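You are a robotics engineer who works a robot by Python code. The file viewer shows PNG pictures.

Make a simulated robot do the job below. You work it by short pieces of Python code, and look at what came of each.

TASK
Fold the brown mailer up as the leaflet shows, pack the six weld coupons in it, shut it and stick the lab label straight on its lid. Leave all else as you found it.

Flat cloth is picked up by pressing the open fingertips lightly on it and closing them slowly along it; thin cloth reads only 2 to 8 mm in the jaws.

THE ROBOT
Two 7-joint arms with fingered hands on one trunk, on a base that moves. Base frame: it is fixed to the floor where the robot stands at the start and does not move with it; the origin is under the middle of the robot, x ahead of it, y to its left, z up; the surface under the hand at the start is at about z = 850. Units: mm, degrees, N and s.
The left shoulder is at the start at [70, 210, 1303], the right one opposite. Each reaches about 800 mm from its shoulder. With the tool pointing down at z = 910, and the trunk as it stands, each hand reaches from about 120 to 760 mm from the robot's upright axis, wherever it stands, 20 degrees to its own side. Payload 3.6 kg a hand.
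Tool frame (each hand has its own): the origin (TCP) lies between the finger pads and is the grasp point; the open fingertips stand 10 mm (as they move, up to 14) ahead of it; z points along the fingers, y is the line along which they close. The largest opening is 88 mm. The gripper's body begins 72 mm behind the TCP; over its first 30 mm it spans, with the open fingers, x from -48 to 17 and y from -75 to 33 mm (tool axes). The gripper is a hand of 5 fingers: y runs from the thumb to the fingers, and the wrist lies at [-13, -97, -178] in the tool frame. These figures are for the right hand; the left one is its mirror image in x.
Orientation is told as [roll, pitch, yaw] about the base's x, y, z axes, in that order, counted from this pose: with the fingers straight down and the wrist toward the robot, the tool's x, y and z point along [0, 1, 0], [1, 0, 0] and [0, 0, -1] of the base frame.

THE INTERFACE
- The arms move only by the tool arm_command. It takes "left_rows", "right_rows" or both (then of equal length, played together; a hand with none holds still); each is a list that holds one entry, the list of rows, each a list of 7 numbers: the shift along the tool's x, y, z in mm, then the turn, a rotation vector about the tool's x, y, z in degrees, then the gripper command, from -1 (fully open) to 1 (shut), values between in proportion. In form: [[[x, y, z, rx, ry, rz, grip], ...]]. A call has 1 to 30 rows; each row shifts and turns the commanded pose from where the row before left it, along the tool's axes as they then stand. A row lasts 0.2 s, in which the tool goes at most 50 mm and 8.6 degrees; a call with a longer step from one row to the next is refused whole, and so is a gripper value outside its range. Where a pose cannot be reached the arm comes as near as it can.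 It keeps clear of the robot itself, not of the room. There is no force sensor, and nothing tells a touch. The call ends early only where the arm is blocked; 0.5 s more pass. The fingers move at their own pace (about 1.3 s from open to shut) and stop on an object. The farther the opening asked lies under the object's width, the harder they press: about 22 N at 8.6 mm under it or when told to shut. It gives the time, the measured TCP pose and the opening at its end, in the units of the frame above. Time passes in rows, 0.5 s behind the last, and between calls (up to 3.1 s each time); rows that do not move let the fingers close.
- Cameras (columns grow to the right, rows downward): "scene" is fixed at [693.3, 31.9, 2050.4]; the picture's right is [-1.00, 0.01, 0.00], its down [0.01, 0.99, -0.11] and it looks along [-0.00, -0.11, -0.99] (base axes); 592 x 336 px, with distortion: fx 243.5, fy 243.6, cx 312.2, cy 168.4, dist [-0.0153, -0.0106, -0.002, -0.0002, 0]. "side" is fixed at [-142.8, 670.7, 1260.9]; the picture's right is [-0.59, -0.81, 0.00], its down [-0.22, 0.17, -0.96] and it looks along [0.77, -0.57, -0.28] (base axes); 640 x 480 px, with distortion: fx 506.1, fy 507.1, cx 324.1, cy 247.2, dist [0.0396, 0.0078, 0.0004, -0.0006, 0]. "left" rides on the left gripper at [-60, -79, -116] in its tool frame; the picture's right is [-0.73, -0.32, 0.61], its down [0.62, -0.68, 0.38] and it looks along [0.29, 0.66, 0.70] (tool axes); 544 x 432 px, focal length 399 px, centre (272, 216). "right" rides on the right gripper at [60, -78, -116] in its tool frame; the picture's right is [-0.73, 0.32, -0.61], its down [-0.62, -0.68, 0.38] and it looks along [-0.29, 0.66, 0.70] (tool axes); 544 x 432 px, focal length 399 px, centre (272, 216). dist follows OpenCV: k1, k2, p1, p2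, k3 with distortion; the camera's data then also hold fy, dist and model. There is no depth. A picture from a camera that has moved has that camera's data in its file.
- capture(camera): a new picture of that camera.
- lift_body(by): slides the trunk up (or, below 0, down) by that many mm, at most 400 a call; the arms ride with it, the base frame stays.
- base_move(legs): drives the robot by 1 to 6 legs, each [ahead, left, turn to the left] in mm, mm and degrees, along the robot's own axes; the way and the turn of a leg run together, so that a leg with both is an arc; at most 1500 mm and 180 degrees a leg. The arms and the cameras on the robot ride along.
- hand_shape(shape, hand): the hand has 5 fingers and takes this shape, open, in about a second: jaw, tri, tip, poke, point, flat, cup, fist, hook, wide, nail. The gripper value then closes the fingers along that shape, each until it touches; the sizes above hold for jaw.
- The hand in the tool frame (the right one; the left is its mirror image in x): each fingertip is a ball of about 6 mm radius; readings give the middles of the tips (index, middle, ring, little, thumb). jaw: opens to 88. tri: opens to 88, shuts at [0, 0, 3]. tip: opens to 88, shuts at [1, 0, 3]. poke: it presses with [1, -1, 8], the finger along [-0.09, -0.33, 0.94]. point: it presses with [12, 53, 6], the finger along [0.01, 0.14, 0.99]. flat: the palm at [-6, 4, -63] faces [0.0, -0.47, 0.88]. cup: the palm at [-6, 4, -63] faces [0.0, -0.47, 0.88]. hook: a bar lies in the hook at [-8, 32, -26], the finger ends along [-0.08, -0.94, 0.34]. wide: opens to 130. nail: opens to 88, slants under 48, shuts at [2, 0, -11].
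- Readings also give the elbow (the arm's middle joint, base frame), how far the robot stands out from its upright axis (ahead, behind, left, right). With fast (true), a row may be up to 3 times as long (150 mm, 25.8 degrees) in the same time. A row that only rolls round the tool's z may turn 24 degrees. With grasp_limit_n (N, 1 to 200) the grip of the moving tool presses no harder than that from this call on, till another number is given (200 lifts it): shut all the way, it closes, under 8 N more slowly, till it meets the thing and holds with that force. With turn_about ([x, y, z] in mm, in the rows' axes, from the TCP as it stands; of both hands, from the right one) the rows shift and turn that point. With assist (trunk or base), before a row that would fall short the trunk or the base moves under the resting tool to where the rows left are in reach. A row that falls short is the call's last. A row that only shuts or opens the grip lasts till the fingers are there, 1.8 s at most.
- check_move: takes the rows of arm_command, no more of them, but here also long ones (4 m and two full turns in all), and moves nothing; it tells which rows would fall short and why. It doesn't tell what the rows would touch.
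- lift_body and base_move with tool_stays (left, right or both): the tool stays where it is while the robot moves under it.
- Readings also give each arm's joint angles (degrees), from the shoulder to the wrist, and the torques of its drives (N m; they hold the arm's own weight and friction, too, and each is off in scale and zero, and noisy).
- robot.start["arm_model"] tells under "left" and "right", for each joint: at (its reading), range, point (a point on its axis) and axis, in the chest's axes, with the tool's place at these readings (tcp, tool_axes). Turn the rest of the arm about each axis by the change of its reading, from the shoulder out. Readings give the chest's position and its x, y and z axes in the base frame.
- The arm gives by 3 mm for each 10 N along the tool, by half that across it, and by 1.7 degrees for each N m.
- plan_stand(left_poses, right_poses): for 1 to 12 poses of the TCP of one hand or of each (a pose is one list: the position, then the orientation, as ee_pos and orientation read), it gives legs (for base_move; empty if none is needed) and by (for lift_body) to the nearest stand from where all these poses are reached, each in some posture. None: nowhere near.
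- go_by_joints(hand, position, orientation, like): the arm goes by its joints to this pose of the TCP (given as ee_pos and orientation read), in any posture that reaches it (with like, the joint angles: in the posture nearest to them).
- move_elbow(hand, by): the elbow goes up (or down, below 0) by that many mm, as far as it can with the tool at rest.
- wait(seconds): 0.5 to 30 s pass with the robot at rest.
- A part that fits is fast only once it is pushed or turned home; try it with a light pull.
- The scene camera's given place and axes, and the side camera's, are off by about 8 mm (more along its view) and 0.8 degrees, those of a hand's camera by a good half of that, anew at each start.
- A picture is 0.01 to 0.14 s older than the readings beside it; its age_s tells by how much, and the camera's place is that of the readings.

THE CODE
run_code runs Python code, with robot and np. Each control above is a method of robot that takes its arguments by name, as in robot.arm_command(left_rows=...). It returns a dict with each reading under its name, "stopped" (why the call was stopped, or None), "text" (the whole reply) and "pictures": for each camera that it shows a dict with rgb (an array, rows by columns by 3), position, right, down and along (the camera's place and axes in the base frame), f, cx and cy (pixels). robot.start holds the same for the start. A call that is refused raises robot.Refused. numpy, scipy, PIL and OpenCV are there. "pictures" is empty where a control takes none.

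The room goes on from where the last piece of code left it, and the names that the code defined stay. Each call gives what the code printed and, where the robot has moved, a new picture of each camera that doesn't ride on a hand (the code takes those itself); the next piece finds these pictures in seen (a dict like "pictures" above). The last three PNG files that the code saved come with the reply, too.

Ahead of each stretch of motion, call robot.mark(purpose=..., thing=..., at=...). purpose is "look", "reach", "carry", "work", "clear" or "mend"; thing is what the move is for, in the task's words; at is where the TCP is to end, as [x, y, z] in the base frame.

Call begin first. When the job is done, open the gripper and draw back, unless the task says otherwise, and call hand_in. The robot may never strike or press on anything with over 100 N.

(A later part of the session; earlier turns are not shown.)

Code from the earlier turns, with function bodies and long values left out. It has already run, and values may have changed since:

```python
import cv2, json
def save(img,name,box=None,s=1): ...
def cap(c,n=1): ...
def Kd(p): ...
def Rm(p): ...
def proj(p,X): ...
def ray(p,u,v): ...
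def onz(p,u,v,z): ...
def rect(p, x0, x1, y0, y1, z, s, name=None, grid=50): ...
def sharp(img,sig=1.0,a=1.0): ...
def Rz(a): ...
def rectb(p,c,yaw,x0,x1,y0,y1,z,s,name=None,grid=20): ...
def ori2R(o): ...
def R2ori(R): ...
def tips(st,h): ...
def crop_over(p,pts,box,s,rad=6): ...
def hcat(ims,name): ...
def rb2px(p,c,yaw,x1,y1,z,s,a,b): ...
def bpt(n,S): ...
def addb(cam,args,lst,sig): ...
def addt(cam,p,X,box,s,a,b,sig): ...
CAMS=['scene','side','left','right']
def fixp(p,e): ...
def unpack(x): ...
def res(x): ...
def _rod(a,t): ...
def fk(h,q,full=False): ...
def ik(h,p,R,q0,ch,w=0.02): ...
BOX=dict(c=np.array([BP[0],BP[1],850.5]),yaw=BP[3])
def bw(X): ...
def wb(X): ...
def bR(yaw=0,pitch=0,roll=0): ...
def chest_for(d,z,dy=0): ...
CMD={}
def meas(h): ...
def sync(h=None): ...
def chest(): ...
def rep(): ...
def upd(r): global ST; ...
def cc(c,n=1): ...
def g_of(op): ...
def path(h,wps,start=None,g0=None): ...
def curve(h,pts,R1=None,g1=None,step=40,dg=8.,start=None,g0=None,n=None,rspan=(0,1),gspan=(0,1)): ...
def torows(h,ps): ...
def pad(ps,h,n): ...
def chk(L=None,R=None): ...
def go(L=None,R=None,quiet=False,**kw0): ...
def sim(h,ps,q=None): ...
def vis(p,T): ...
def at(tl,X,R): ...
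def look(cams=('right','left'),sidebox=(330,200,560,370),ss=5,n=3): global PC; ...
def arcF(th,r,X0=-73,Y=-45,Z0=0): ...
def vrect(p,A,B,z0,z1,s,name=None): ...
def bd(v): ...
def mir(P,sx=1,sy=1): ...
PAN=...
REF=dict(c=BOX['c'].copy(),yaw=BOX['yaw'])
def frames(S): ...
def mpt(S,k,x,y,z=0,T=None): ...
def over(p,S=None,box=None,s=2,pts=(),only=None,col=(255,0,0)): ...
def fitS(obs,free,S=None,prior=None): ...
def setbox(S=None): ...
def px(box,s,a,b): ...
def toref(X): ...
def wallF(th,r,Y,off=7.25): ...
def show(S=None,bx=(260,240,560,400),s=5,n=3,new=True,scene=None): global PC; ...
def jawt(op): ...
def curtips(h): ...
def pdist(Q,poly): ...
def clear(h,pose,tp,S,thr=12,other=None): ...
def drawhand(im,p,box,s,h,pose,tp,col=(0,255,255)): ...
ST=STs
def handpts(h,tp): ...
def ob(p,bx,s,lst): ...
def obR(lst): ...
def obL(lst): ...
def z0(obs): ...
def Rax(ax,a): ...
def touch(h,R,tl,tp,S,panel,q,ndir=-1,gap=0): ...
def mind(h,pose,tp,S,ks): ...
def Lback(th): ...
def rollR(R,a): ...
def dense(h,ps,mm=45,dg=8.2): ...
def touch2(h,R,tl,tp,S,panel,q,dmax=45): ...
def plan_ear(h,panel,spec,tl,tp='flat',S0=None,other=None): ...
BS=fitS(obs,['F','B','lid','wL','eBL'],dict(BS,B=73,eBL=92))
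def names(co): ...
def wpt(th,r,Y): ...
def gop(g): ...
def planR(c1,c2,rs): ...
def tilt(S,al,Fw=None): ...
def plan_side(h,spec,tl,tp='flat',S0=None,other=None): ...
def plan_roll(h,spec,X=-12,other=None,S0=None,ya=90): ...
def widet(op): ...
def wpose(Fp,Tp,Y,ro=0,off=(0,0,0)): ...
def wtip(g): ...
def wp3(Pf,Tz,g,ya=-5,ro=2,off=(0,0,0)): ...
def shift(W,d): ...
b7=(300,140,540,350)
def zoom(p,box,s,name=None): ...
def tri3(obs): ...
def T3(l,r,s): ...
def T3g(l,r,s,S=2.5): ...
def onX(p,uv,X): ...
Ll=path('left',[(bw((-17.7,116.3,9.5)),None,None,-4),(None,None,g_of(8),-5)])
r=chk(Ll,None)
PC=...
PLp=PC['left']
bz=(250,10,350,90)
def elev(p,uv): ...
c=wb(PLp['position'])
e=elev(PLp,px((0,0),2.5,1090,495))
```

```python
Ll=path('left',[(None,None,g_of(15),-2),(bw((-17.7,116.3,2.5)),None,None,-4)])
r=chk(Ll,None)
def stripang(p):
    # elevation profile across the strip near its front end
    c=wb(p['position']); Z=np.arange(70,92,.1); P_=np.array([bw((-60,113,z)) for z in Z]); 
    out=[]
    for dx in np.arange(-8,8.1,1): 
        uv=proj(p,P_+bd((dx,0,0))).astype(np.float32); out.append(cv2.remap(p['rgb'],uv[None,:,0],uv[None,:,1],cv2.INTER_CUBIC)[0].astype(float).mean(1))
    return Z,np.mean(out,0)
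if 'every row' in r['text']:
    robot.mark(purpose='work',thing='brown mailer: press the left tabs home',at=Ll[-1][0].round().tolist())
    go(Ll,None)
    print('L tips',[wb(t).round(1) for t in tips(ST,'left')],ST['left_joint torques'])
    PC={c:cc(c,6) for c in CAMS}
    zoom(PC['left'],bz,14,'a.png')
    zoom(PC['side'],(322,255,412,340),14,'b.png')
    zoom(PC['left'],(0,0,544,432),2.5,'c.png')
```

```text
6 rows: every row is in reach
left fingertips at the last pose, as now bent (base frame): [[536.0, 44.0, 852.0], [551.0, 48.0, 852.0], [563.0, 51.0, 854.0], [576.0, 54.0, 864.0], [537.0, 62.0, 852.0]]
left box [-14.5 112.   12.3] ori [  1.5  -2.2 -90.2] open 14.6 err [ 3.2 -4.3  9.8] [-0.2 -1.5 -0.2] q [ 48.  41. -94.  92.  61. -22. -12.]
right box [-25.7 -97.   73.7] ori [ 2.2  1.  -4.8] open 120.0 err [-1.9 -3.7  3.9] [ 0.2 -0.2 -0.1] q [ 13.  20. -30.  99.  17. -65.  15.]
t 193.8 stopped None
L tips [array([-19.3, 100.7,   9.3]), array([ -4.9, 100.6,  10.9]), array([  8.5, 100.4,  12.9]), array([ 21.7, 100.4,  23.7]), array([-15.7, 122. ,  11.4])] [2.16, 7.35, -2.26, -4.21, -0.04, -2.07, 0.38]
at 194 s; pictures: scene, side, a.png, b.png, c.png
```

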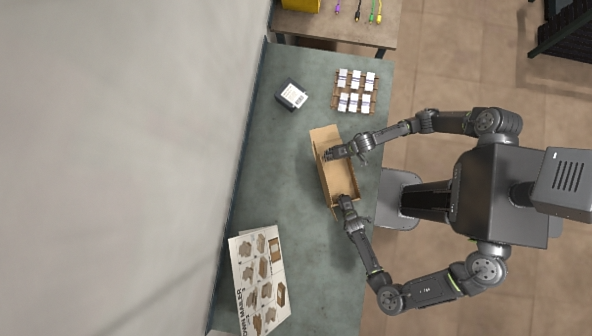

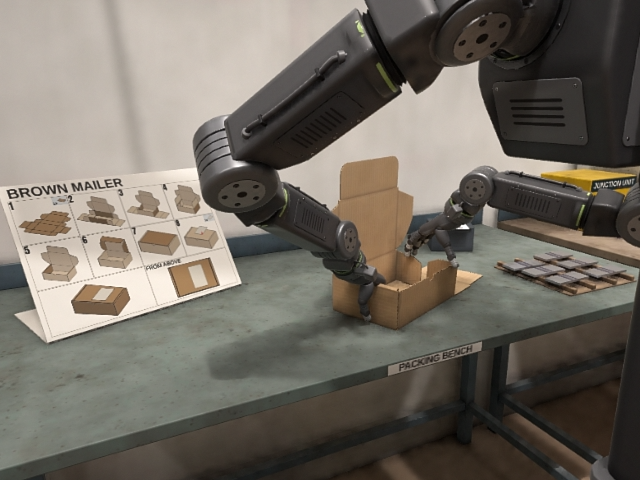

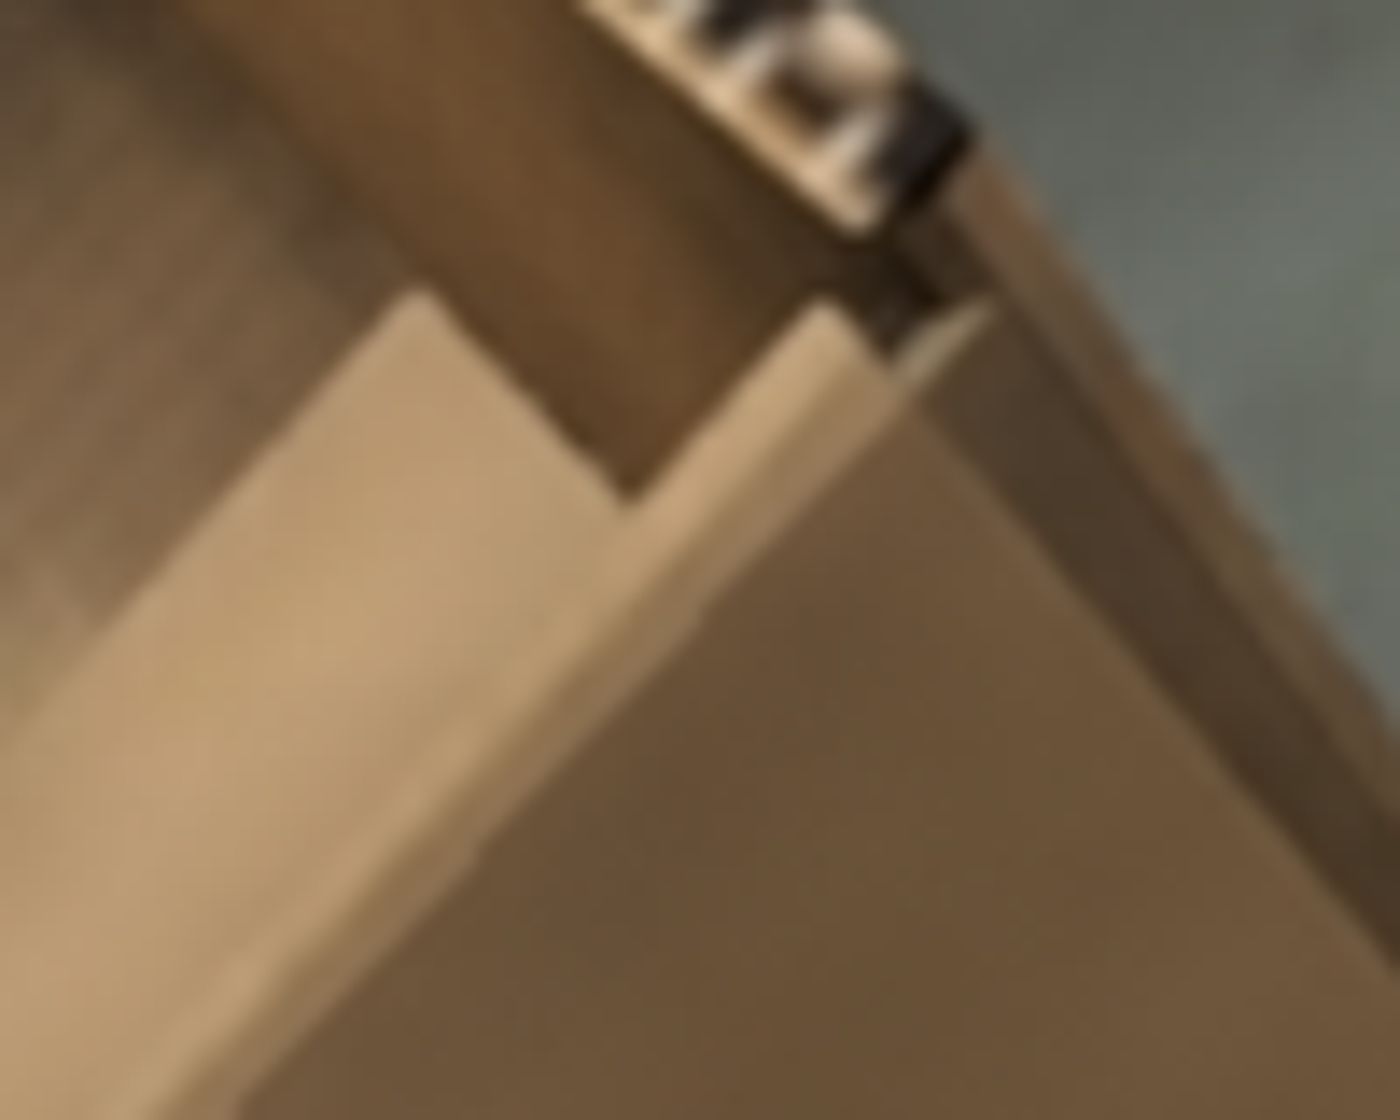

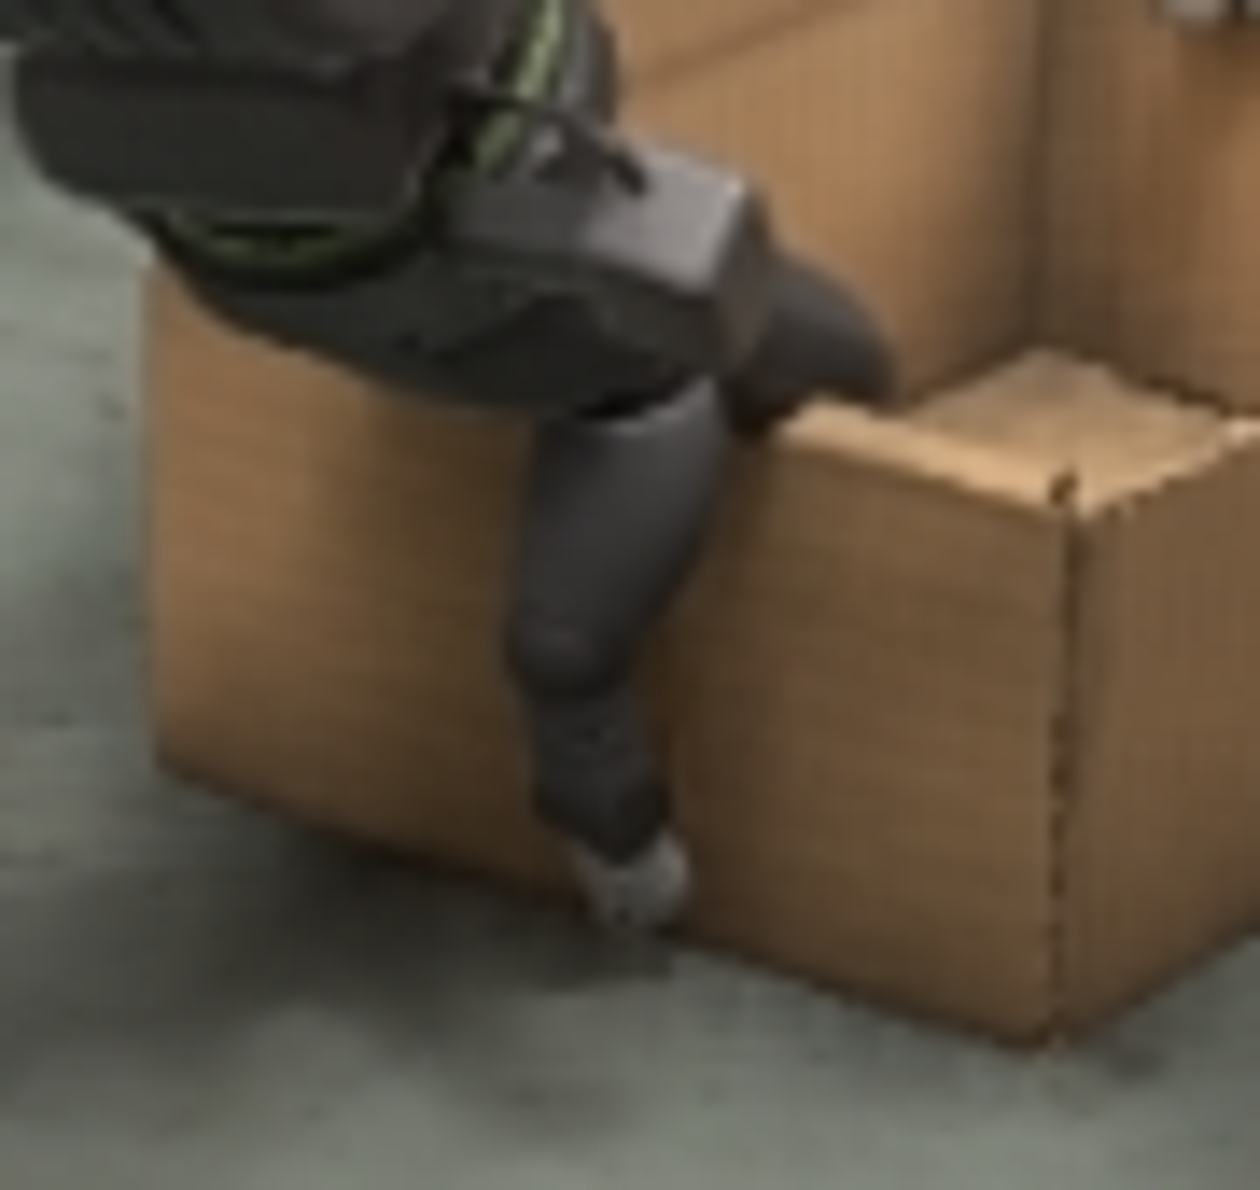

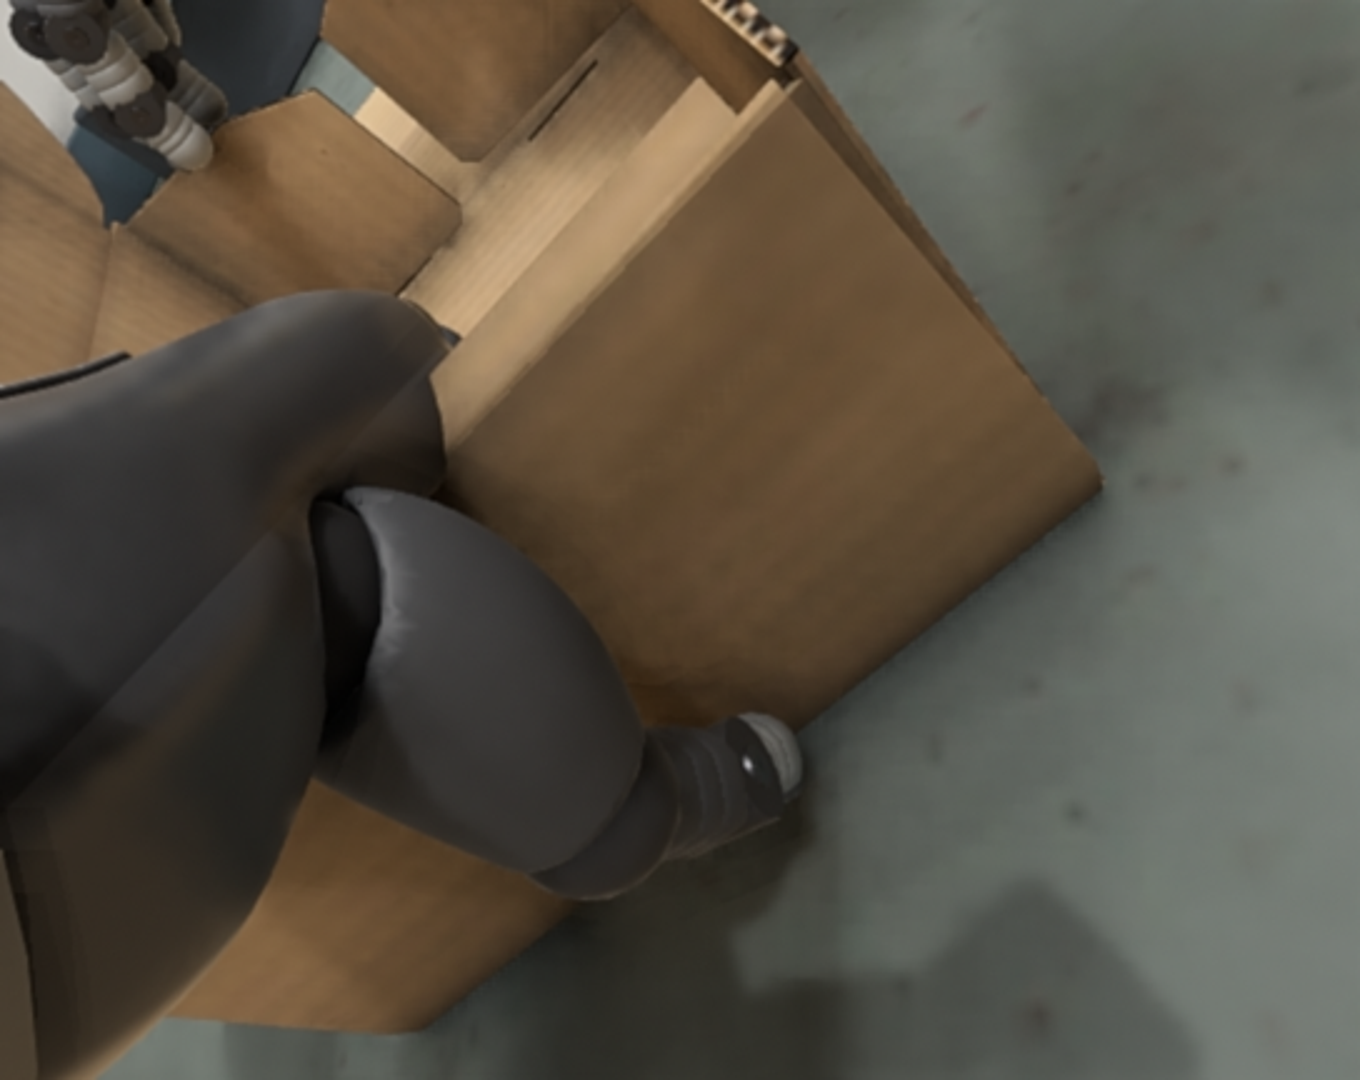

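```python
Ll=path('left',[(None,None,g_of(30),-2),(bw((-17.7,115,18)),None,None,-3),(bw((-17.7,112.5,38)),None,g_of(32),-2)])
r=chk(Ll,None)
if 'every row' in r['text']:
    robot.mark(purpose='work',thing='brown mailer: try the left wall lock',at=Ll[-1][0].round().tolist())
    go(Ll,None)
    print('L tips',[wb(t).round(1) for t in tips(ST,'left')])
    PC={c:cc(c,6) for c in CAMS}
    zoom(PC['left'],(0,0,544,432),2.5,'a.png')
    zoom(PC['side'],(322,255,412,340),14,'b.png')
    zoom(PC['scene'],(305,165,375,230),16,'c.png')
```

```text
7 rows: every row is in reach
left fingertips at the last pose, as now bent (base frame): [[537.0, 40.0, 886.0], [552.0, 43.0, 887.0], [565.0, 45.0, 889.0], [578.0, 48.0, 899.0], [536.0, 61.0, 887.0]]
left box [-16.5 112.3  37.5] ori [  0.  -2. -90.] open 32.2 err [ 1.2 -0.2 -0.5] [ 0.  0. -0.] q [ 50.  44. -93.  97.  61. -26. -10.]
right box [-23.9 -97.   73.8] ori [ 2.1  0.9 -4.7] open 120.0 err [-0.  -3.7  4. ] [ 0.1 -0.3  0. ] q [ 13.  20. -30.  99.  17. -65.  16.]
t 196.4 stopped None
L tips [array([-20.3,  90.7,  35.3]), array([-6.9, 91. , 34.9]), array([ 5.5, 90.1, 37.4]), array([19.6, 89.2, 48.4]), array([-15.9, 134.2,  35. ])]
at 196 s; pictures: scene, side, a.png, b.png, c.png
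```

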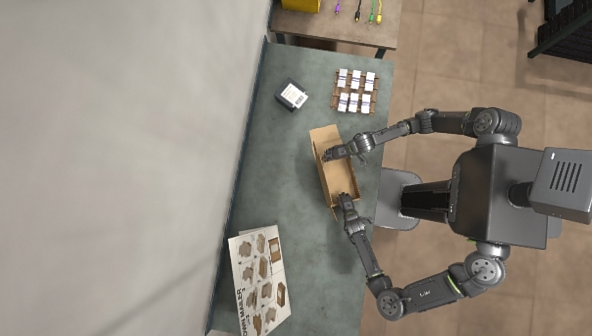

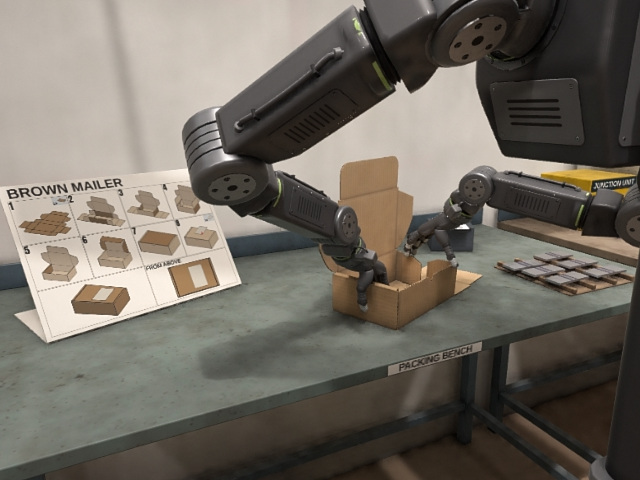

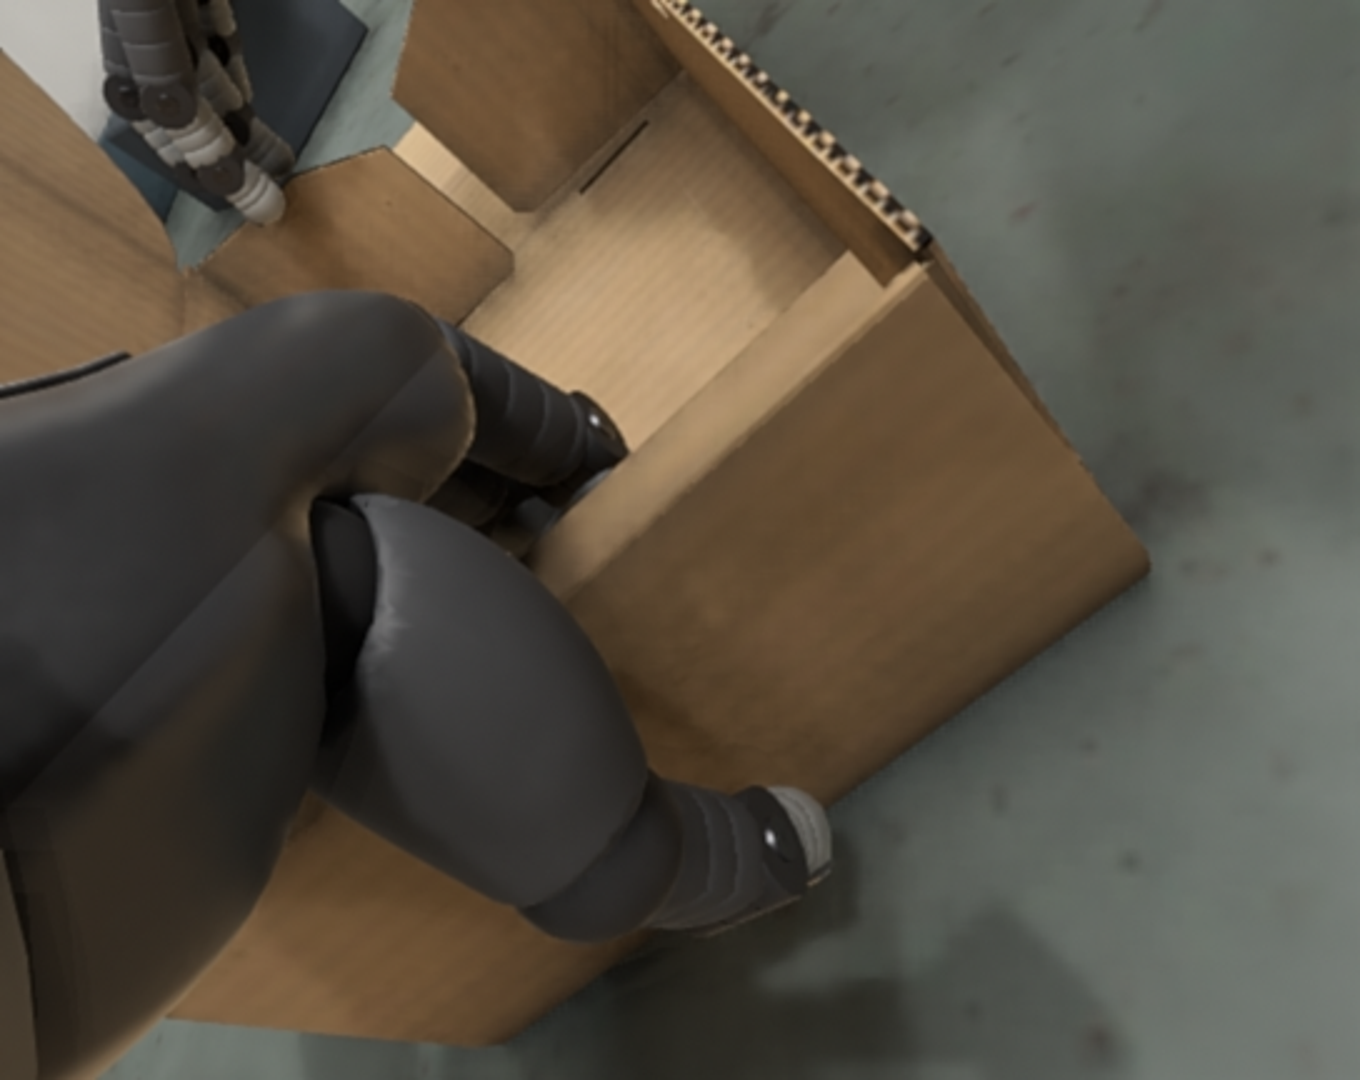

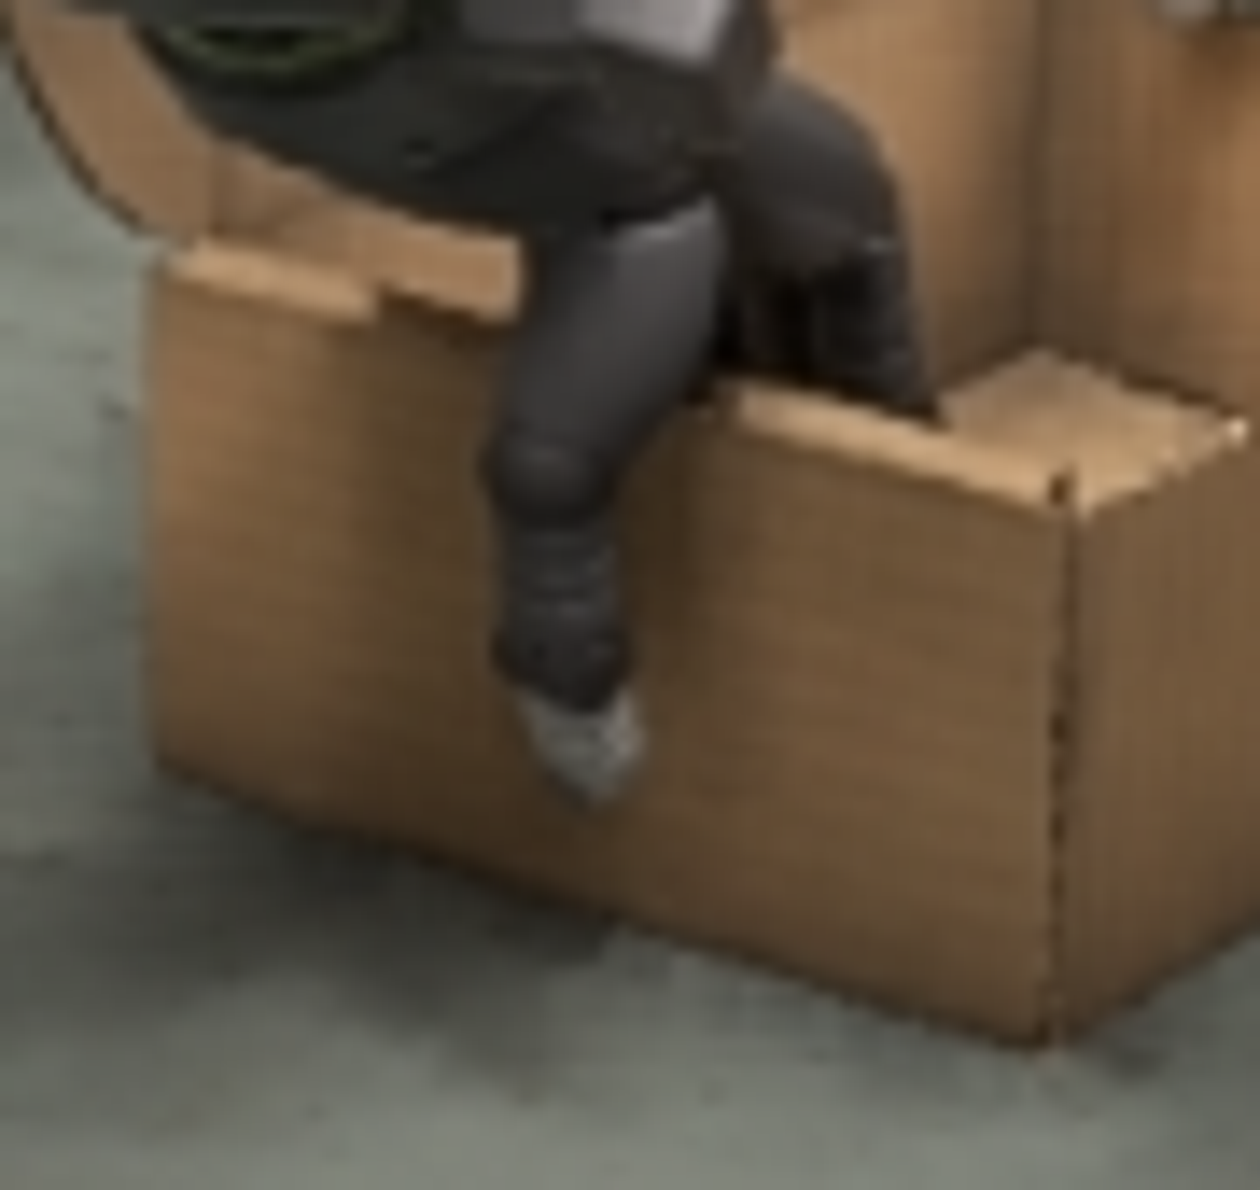

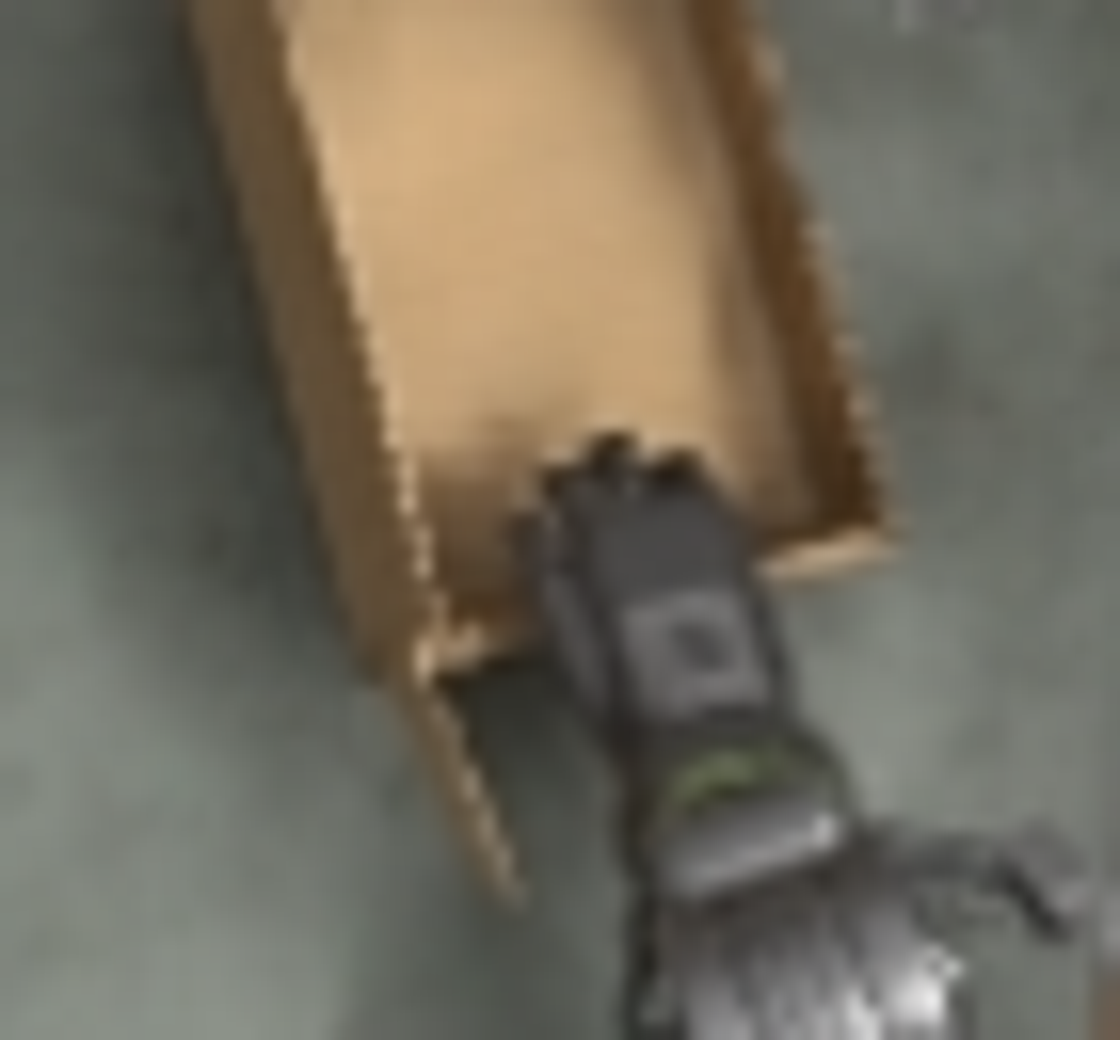

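```python
print([ (j['range']) for j in robot.start['arm_model']['right']['joints']] if 'joints' in robot.start['arm_model']['right'] else robot.start['arm_model']['right'])
print(BOX,REF,chest())
show(BS,b7,5,new=False,scene=(270,90,400,240))
```

```text
{'at': [-2.05, 144.84, -29.68, 132.08, 58.71, -5.06, 76.85], 'range': [[-66.0, 170.0], [-23.0, 147.0], [-147.0, 147.0], [2.0, 144.0], [-164.0, 164.0], [-81.0, 81.0], [-172.0, 172.0]], 'point': [[66.8, -141.2, 0.4], [66.8, -209.1, 0.5], [69.3, -262.0, 75.7], [100.1, -397.3, 242.2], [175.2, -409.8, 181.0], [297.8, -393.0, 26.4], [331.1, -393.0, -17.3]], 'axis': [[0.0, -1.0, 0.0009], [-0.9994, 0.0, 0.0332], [0.0272, -0.5751, 0.8177], [0.5115, 0.7108, 0.4829], [0.6193, 0.0847, -0.7806], [0.7747, -0.2276, 0.5899], [0.6056, -0.0011, -0.7958]], 'slides': [False, False, False, False, False, False, False], 'tcp': [395.5, -380.6, -150.9], 'tool_axes': [[0.0008, 1.0, -0.0008], [1.0, -0.0008, 0.0048], [0.0048, -0.0008, -1.0]], 'ax': array([[ 0. , -1. ,  0. ],
       [-1. ,  0. ,  0. ],
       [ 0. , -0.6,  0.8],
       [ 0.5,  0.7,  0.5],
       [ 0.6,  0.1, -0.8],
       [ 0.8, -0.2,  0.6],
       [ 0.6, -0. , -0.8]]), 'pt': array([[  66.8, -141.2,    0.4],
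       [  66.8, -209.1,    0.5],
       [  69.3, -262. ,   75.7],
       [ 100.1, -397.3,  242.2],
       [ 175.2, -409.8,  181. ],
       [ 297.8, -393. ,   26.4],
       [ 331.1, -393. ,  -17.3]]), 'rg': array([[ -66.,  170.],
       [ -23.,  147.],
       [-147.,  147.],
       [   2.,  144.],
       [-164.,  164.],
       [ -81.,   81.],
       [-172.,  172.]]), 'Rt': array([[ 0.,  1.,  0.],
       [ 1., -0., -0.],
       [-0.,  0., -1.]])}
{'c': array([580.8, -54.1, 850.5]), 'yaw': np.float64(12.438680366765066)} {'c': array([540.3, -13.9, 850.5]), 'yaw': np.float64(-10.338597410646848)} (array([ 107.5,   45.1, 1358.8]), array([[ 1. ,  0.2,  0. ],
       [-0.2,  1. ,  0. ],
       [-0. , -0. ,  1. ]]))
at 196 s; pictures: a.png, b.png, c.png
```

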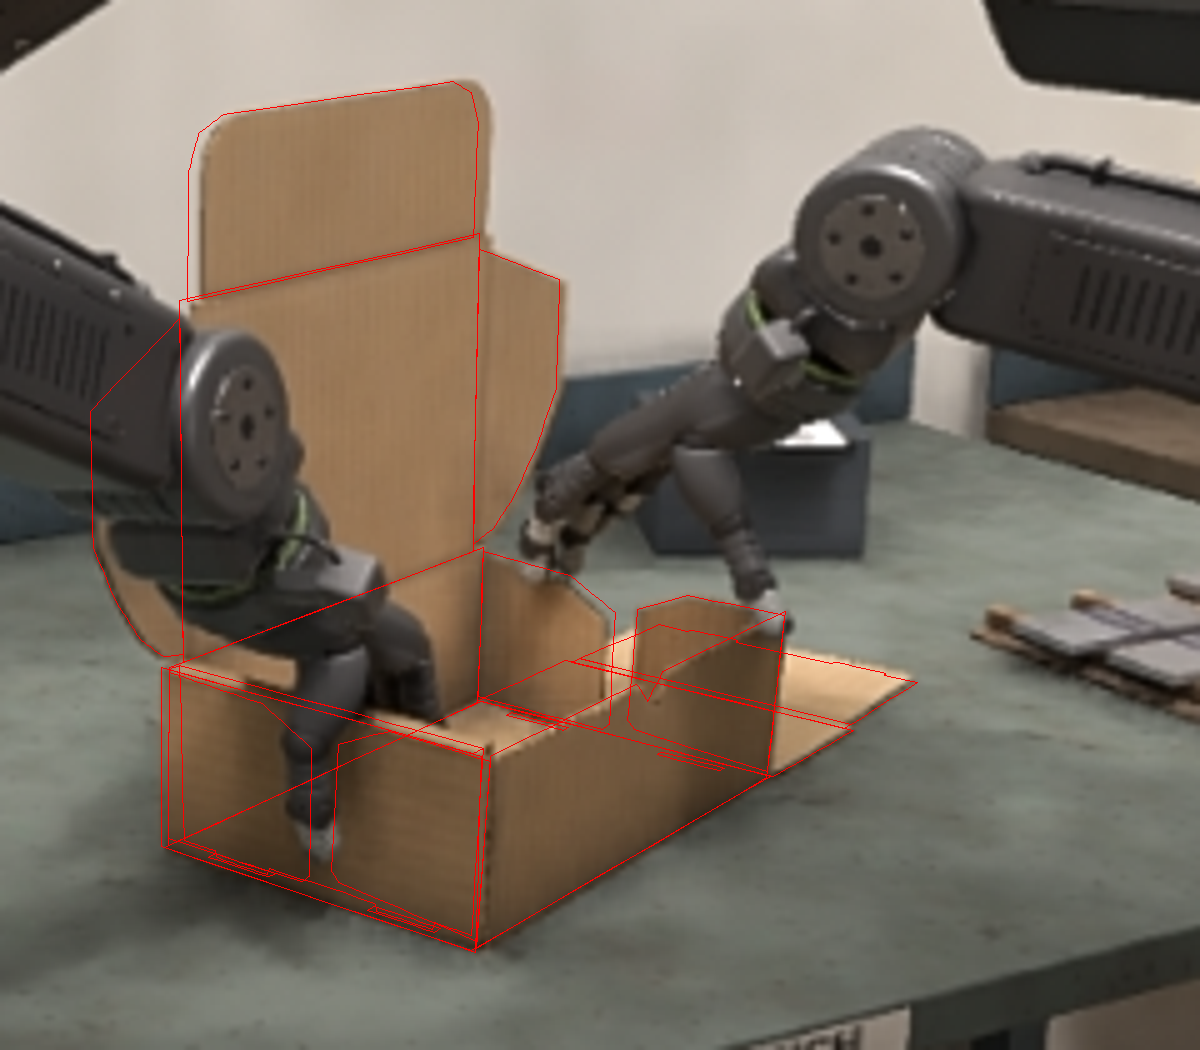

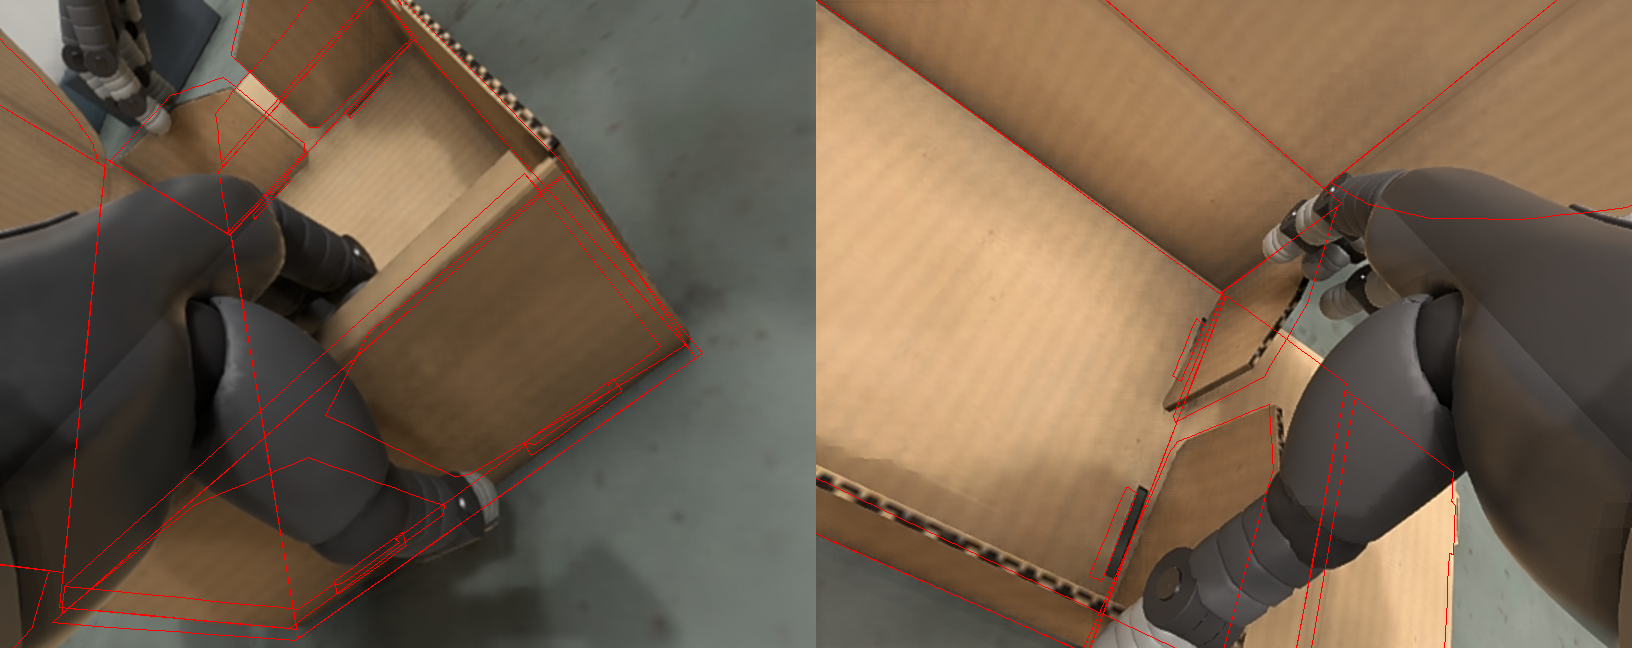

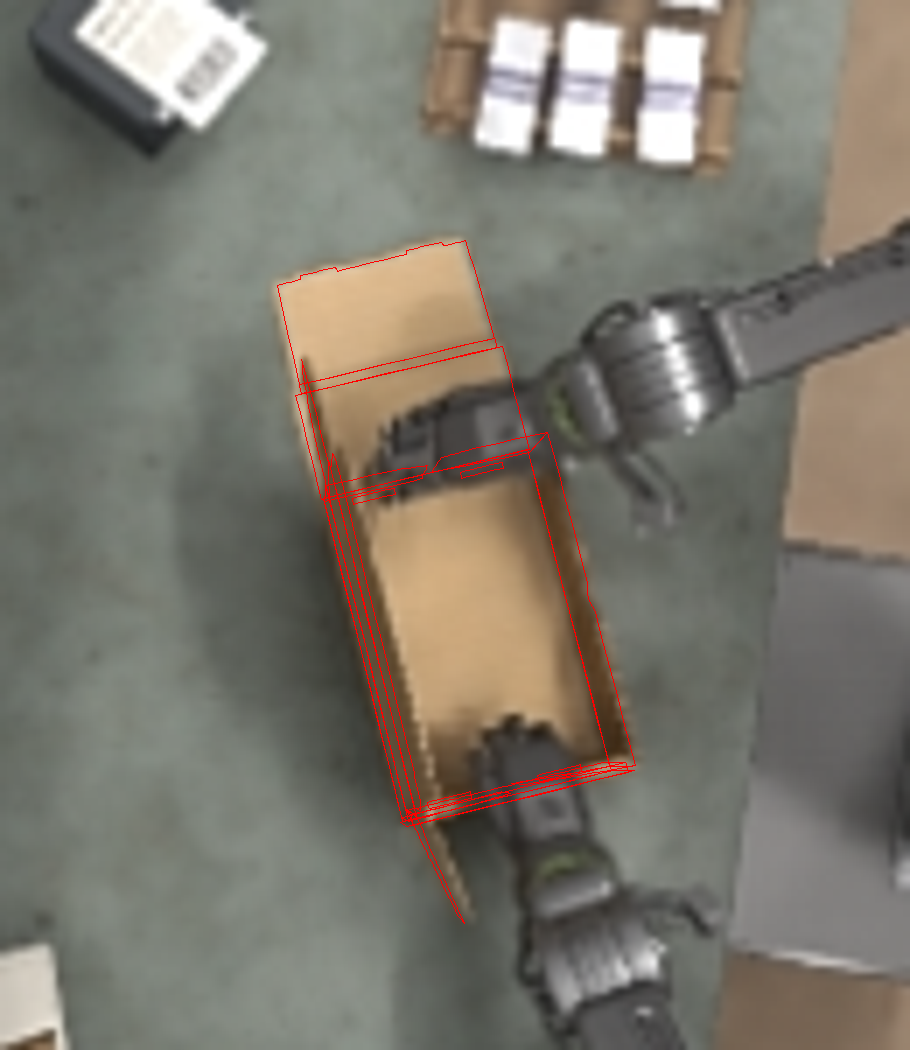

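```python
d=Rz(BS['yaw'])@np.array([0.3,-3.6,0]); BS['x']+=d[0]; BS['y']+=d[1]; BS.update(sL=88,iL=92,oL=90); setbox()
def boxT(S): R,t=frames(S)['base']; return R,t-R[:,2]*1.25
def rolled(S,al,lift=0):
    # right end up by al about the left bottom edge
    S=dict(S); a=np.radians(al); S['rx']=-al
    d=Rz(S['yaw'])@np.array([0,119*(1-np.cos(a)),0]); S['x']+=d[0]; S['y']+=d[1]; S['z']=119*np.sin(a)+lift; return S
def inbox(S,X,yaw,pitch,roll=0):
    R,t=boxT(S); return t+R@np.array(X,float),R@ori2R([roll,pitch,yaw])
def phi_on(S,pose,tp,h='right'):
    o,lab=handpts(h,tp); W=o[:,:3]@pose[1].T+pose[0]; S=dict(S)
    for ph in np.arange(100,-1,-1.):
        S['oR']=ph; T=frames(S); best=(99,)
        for k in('oR','sR','iR'):
            R,t=T[k]; Q=(W-t)@R; dd=pdist(Q,PAN[k][3])-o[:,3]-1.25; i=dd.argmin()
            if dd[i]<best[0]: best=(dd[i],lab[i],Q[i].round())
        if best[0]<=0: return ph,best[1],best[2]
    return 0,round(best[0]),best[1]
def track(h,W,q=None,w=.1):
    q=np.array(ST[h+'_joint angles']) if q is None else q; out=[]
    for x in W:
        q,e,mg=ik(h,x[0],x[1],q,chest(),w); out.append((q.round(),round(e,1),round(mg)))
    return out
BSk=dict(BS)
for cand in [(10,10,-5),(0,30,-10),(10,40,0)]:
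    S=dict(BSk); S.update(x=cand[0],y=cand[1],yaw=cand[2],F=86,B=86); setbox(S)
    Lw=[inbox(rolled(dict(S,yaw=S['yaw']+(BSk['yaw']-S['yaw'])*(1-t)),20*t),(-14,115.5,24),-90,-2) for t in(.3,.6,1)]+[inbox(S,(-14,115.5,24),-90,-2)]
    tl=jawt(80)[1]
    Rw=[(at(tl,P_,bR(ya,pi)),bR(ya,pi)) for P_,ya,pi in [((-20,-200,190),45,-20),((-12,-290,110),80,-42),((-12,-200,92),90,-48),((-12,-160,120),90,-46),((-12,-128,135),90,-44)]]+[(bw((-15,-113,z)),bR(90,-2)) for z in(60,15)]
    print(cand); print('L',track('left',Lw)); print('R',track('right',Rw))
setbox(BS)
```

```text
(10, 10, -5)
L [(array([ 36.,  51., -78.,  93.,  96., -28., -60.]), np.float64(0.9), 51), (array([ 31.,  46., -67.,  82., 113., -42., -87.]), np.float64(0.4), 39), (array([  34.,   37.,  -61.,   61.,  123.,  -63., -108.]), np.float64(0.4), 18), (array([ 41.,  40., -71.,  77.,  99., -53., -80.]), np.float64(0.3), 28)]
R [(array([-20.,  66., -17., 133.,  35., -25.,  14.]), np.float64(0.5), 11), (array([ 18.,  59., -55.,  67., -16.,  69.,  51.]), np.float64(1.2), 12), (array([ 26.,  45., -62.,  56., -21.,  76.,  50.]), np.float64(0.3), 5), (array([ 27.,  49., -63.,  71., -21.,  64.,  56.]), np.float64(0.1), 17), (array([ 29.,  50., -65.,  80., -24.,  55.,  60.]), np.float64(0.1), 26), (array([ 42.,  41., -75.,  93., -97.,  44., 131.]), np.float64(1.0), 37), (array([ 39.,  37., -76.,  85., -95.,  41., 124.]), np.float64(0.1), 40)]
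(0, 30, -10)
L [(array([ 33.,  53., -74.,  93., 100., -31., -67.]), np.float64(0.9), 50), (array([ 31.,  48., -65.,  80., 116., -47., -92.]), np.float64(0.3), 34), (array([  37.,   36.,  -63.,   54.,  124.,  -71., -113.]), np.float64(0.5), 10), (array([ 42.,  41., -72.,  74., 102., -57., -88.]), np.float64(0.3), 24)]
R [(array([-29.,  49., -10., 140.,  26., -37.,  10.]), np.float64(0.4), 4), (array([  1.,  63., -44.,  82., -14.,  57.,  47.]), np.float64(0.9), 24), (array([ 14.,  48., -52.,  71., -22.,  64.,  50.]), np.float64(0.2), 17), (array([ 16.,  50., -54.,  83., -25.,  53.,  56.]), np.float64(0.1), 28), (array([ 18.,  51., -57.,  90., -28.,  45.,  62.]), np.float64(0.1), 36), (array([  27.,   37.,  -59.,   99., -114.,   51.,  141.]), np.float64(1.0), 30), (array([  26.,   34.,  -60.,   91., -113.,   47.,  135.]), np.float64(0.0), 34)]
(10, 40, 0)
L [(array([ 33.,  54., -74.,  93., 100., -29., -65.]), np.float64(1.0), 51), (array([ 28.,  50., -64.,  83., 115., -41., -88.]), np.float64(0.3), 40), (array([  30.,   42.,  -58.,   66.,  125.,  -60., -107.]), np.float64(0.3), 21), (array([ 36.,  45., -68.,  81.,  98., -51., -77.]), np.float64(0.4), 30)]
R [(array([ -5.,  64., -28., 130.,  44., -27.,   5.]), np.float64(0.5), 14), (array([ 32.,  55., -71.,  60., -12.,  71.,  50.]), np.float64(1.2), 10), (array([ 37.,  39., -76.,  48., -15.,  79.,  48.]), np.float64(0.5), 2), (array([ 38.,  44., -77.,  65., -16.,  66.,  53.]), np.float64(0.1), 15), (array([ 40.,  45., -78.,  74., -18.,  57.,  57.]), np.float64(0.1), 24), (array([  83.,   26., -135.,   88.,  -25.,   14.,   91.]), np.float64(0.8), 12), (array([  74.,   24., -131.,   79.,  -28.,   16.,   89.]), np.float64(0.1), 16)]
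at 196 s; pictures: none, as the robot has not moved
```

```python
gw=lambda op: float(np.clip(1-2*op/130.,-1,1))
S_old=dict(BS); S_old.update(F=86,B=86,eBR=90)
S_new=dict(S_old); S_new.update(x=-5,y=20,yaw=-10)
GL=((-17.7,119.5,15),-90,-2)
def mixS(a,b,t):
    S=dict(a)
    # keep the grip point on a straight line
    pa=np.array([a['x'],a['y'],0])+Rz(a['yaw'])@np.array([-17.7,119.5,0]); pb=np.array([b['x'],b['y'],0])+Rz(b['yaw'])@np.array([-17.7,119.5,0])
    S['yaw']=a['yaw']+(b['yaw']-a['yaw'])*t; c=pa+(pb-pa)*t-Rz(S['yaw'])@np.array([-17.7,119.5,0]); S['x'],S['y']=c[:2]; return S
sm=lambda t: t*t*(3-2*t)
setbox(S_old)
# right: swing the ear back, lift off
pR,RR=CMD['right']
RA=path('right',[(pR+bd((0,-4,1)),RR,None,-2),(pR+bd((0,-5,14)),RR,-.9,-2),(pR+bd((-15,-20,50)),RR,-.9,-1)])
LA=path('left',[(*inbox(S_old,(-17.7,119.5,22),-90,-2),g_of(24),-2),(*inbox(S_old,*GL),g_of(18),-2),(None,None,1,-3)])
setbox(S_new)
tl=jawt(60)[1]; Rq=bR(88,-46); pq=at(tl,(-12,-305,82),Rq)
RB=curve('right',[RA[-1][0]+np.array([-60,-90,45]),pq+bd((0,-20,110)),pq],Rq,gw(60),start=RA[-1][:2],g0=-.9,n=15)
Ss=[S_old]*7+[rolled(mixS(S_old,S_new,sm(t)),14*sm(t),40*min(1,t*1.2)) for t in np.linspace(0,1,13)[1:]]
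LB=[(*inbox(S,*GL),1) for S in Ss[7:]]
Ll=LA+LB; Rr=RA+RB; n=max(len(Ll),len(Rr)); Ll=pad(Ll,'left',n); Ss+= [Ss[-1]]*(n-len(Ss))
for i in range(n):
    op=(1-Rr[i][2])*65; tp=widet(op) if op>88 else jawt(op)
    print(i,wb(Rr[i][0]).round(),clear('right',Rr[i][:2],tp,Ss[i],25))
print(track('right',Rr)[::2]); print(track('left',Ll)[6::3])
setbox(S_old); r=chk(Ll,Rr)
```

```text
0 [  92. -136.   70.] F:thumb2 -3,thumb1 6 | eFR:thumb2 21,thumb1 24 | eBR:ring2 -2,middle2 1,middle1 7
1 [  93. -137.   71.] F:thumb2 -3,thumb1 6 | eFR:thumb2 19,thumb1 23 | eBR:middle2 -1,ring2 -0,middle1 7
2 [  93. -138.   77.] F:thumb2 3,thumb1 16 | eFR:thumb2 21 | eBR:middle2 -0,ring2 3,index2 14
3 [  94. -138.   84.] F:thumb2 12 | eBR:middle2 6,ring2 10,index2 17
4 [  89. -159.  120.] 
5 [  85. -175.  127.] 
6 [  79. -192.  133.] 
7 [  73. -208.  138.] 
8 [  65. -224.  143.] 
9 [  57. -240.  146.] 
10 [  48. -256.  148.] 
11 [  39. -272.  149.] 
12 [  28. -287.  148.] 
13 [  17. -301.  144.] 
14 [   6. -314.  137.] 
15 [  -4. -325.  127.] iR:index2 23,middle2 24
16 [ -13. -331.  112.] iR:index2 14,middle2 19,ring2 25
17 [ -18. -334.   95.] 
18 [ -21. -334.   76.] 
19 [ -22. -332.   58.] table:thumb2 25
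[(array([ 14.,  20., -31.,  98.,  17., -64.,  16.]), np.float64(0.0), 17), (array([ 15.,  22., -33.,  99.,  19., -64.,  18.]), np.float64(0.0), 17), (array([ 17.,  29., -33., 107.,  24., -70.,  21.]), np.float64(0.1), 11), (array([ 12.,  40., -30., 112.,  36., -57.,  14.]), np.float64(0.1), 24), (array([  7.,  51., -28., 114.,  53., -43.,   2.]), np.float64(0.1), 30), (array([ -1.,  61., -24., 112.,  79., -30., -23.]), np.float64(0.3), 32), (array([-14.,  56.,  -7., 108., 106., -38., -58.]), np.float64(0.2), 36), (array([-19.,  49.,   2., 100., 118., -53., -80.]), np.float64(0.1), 28), (array([-17.,  46.,   1.,  89., 126., -67., -97.]), np.float64(0.1), 14), (array([  -8.,   45.,   -9.,   72.,  133.,  -78., -113.]), np.float64(0.3), 3)]
[(array([ 47.,  42., -92.,  92.,  65., -25., -16.]), np.float64(0.0), 52), (array([ 48.,  44., -91.,  92.,  81., -25., -35.]), np.float64(0.2), 52), (array([ 42.,  46., -78.,  86., 106., -37., -72.]), np.float64(0.2), 44), (array([ 40.,  45., -71.,  78., 117., -53., -93.]), np.float64(0.1), 28), (array([  41.,   44.,  -69.,   72.,  121.,  -61., -100.]), np.float64(0.0), 20)]
20 rows: every row is in reach
left fingertips at the last pose, as now bent (base frame): [[553.0, 109.0, 908.0], [567.0, 104.0, 908.0], [579.0, 99.0, 911.0], [592.0, 96.0, 922.0], [573.0, 147.0, 897.0]]
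right fingertips at the last pose, as now bent (base frame): [[413.0, -263.0, 959.0], [428.0, -267.0, 964.0], [439.0, -274.0, 957.0], [445.0, -293.0, 967.0], [385.0, -343.0, 871.0]]
at 196 s; pictures: scene, side
```

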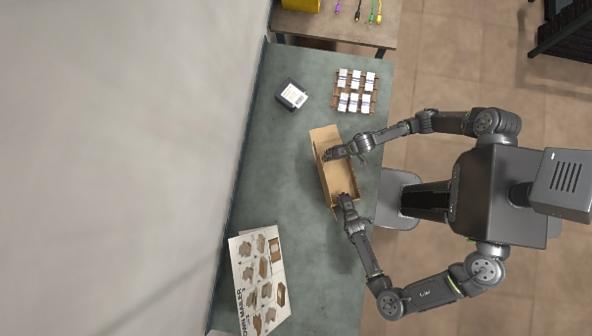

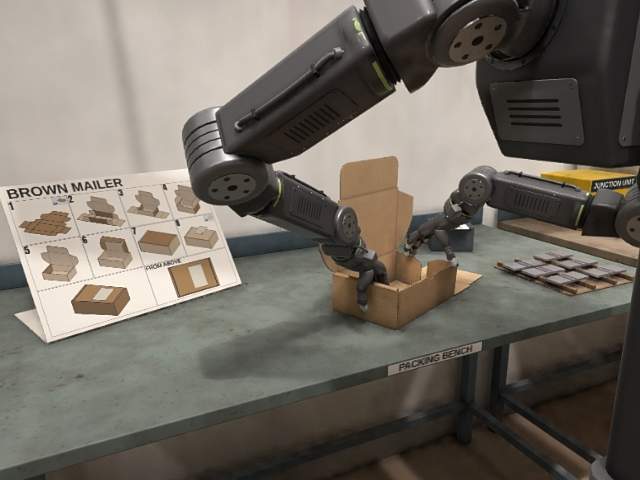

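```python
setbox(S_new)
Rq=bR(84,-45); pq=at(tl,(-14,-305,84),Rq)
RB=curve('right',[RA[-1][0]+np.array([-60,-100,55]),pq+bd((0,-35,120)),pq],Rq,gw(60),start=RA[-1][:2],g0=-.9,n=15)
Rr=RA+RB
print([clear('right',Rr[i][:2],jawt(70),Ss[i],30) for i in range(13,20)])
r=chk(Ll,Rr)
if 'every row' in r['text']:
    robot.mark(purpose='work',thing='brown mailer: turn and tip it to free the right side panel',at=Ll[-1][0].round().tolist())
    go(Ll,Rr,grasp_limit_n=14)
    S_t=Ss[-1]
    show(S_t,b7,5,scene=(290,90,420,240))
```

```text
['', '', '', 'iR:index2 22,middle2 28', '', '', 'table:thumb2 25,thumb1 28']
20 rows: every row is in reach
left fingertips at the last pose, as now bent (base frame): [[553.0, 109.0, 908.0], [567.0, 104.0, 908.0], [579.0, 99.0, 911.0], [592.0, 96.0, 922.0], [573.0, 147.0, 897.0]]
right fingertips at the last pose, as now bent (base frame): [[412.0, -262.0, 960.0], [427.0, -267.0, 965.0], [438.0, -274.0, 959.0], [443.0, -293.0, 969.0], [379.0, -341.0, 874.0]]
left box [-16.7 120.6  53.9] ori [  0.  -15.9 -90. ] open 10.0 err [ 1.  -2.2 -0.6] [0.1 0.  0. ] q [  46.   45.  -79.   74.  127.  -57. -103.]
right box [ -24.9 -335.    62.3] ori [  0.6 -45.1  83.8] open 58.7 err [ 1.  -3.5  1.6] [0.1 0.4 0.3] q [  -7.   42.   -8.   68.  133.  -81. -118.]
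t 201.4 stopped None
at 201 s; pictures: scene, side, a.png, b.png, c.png
```

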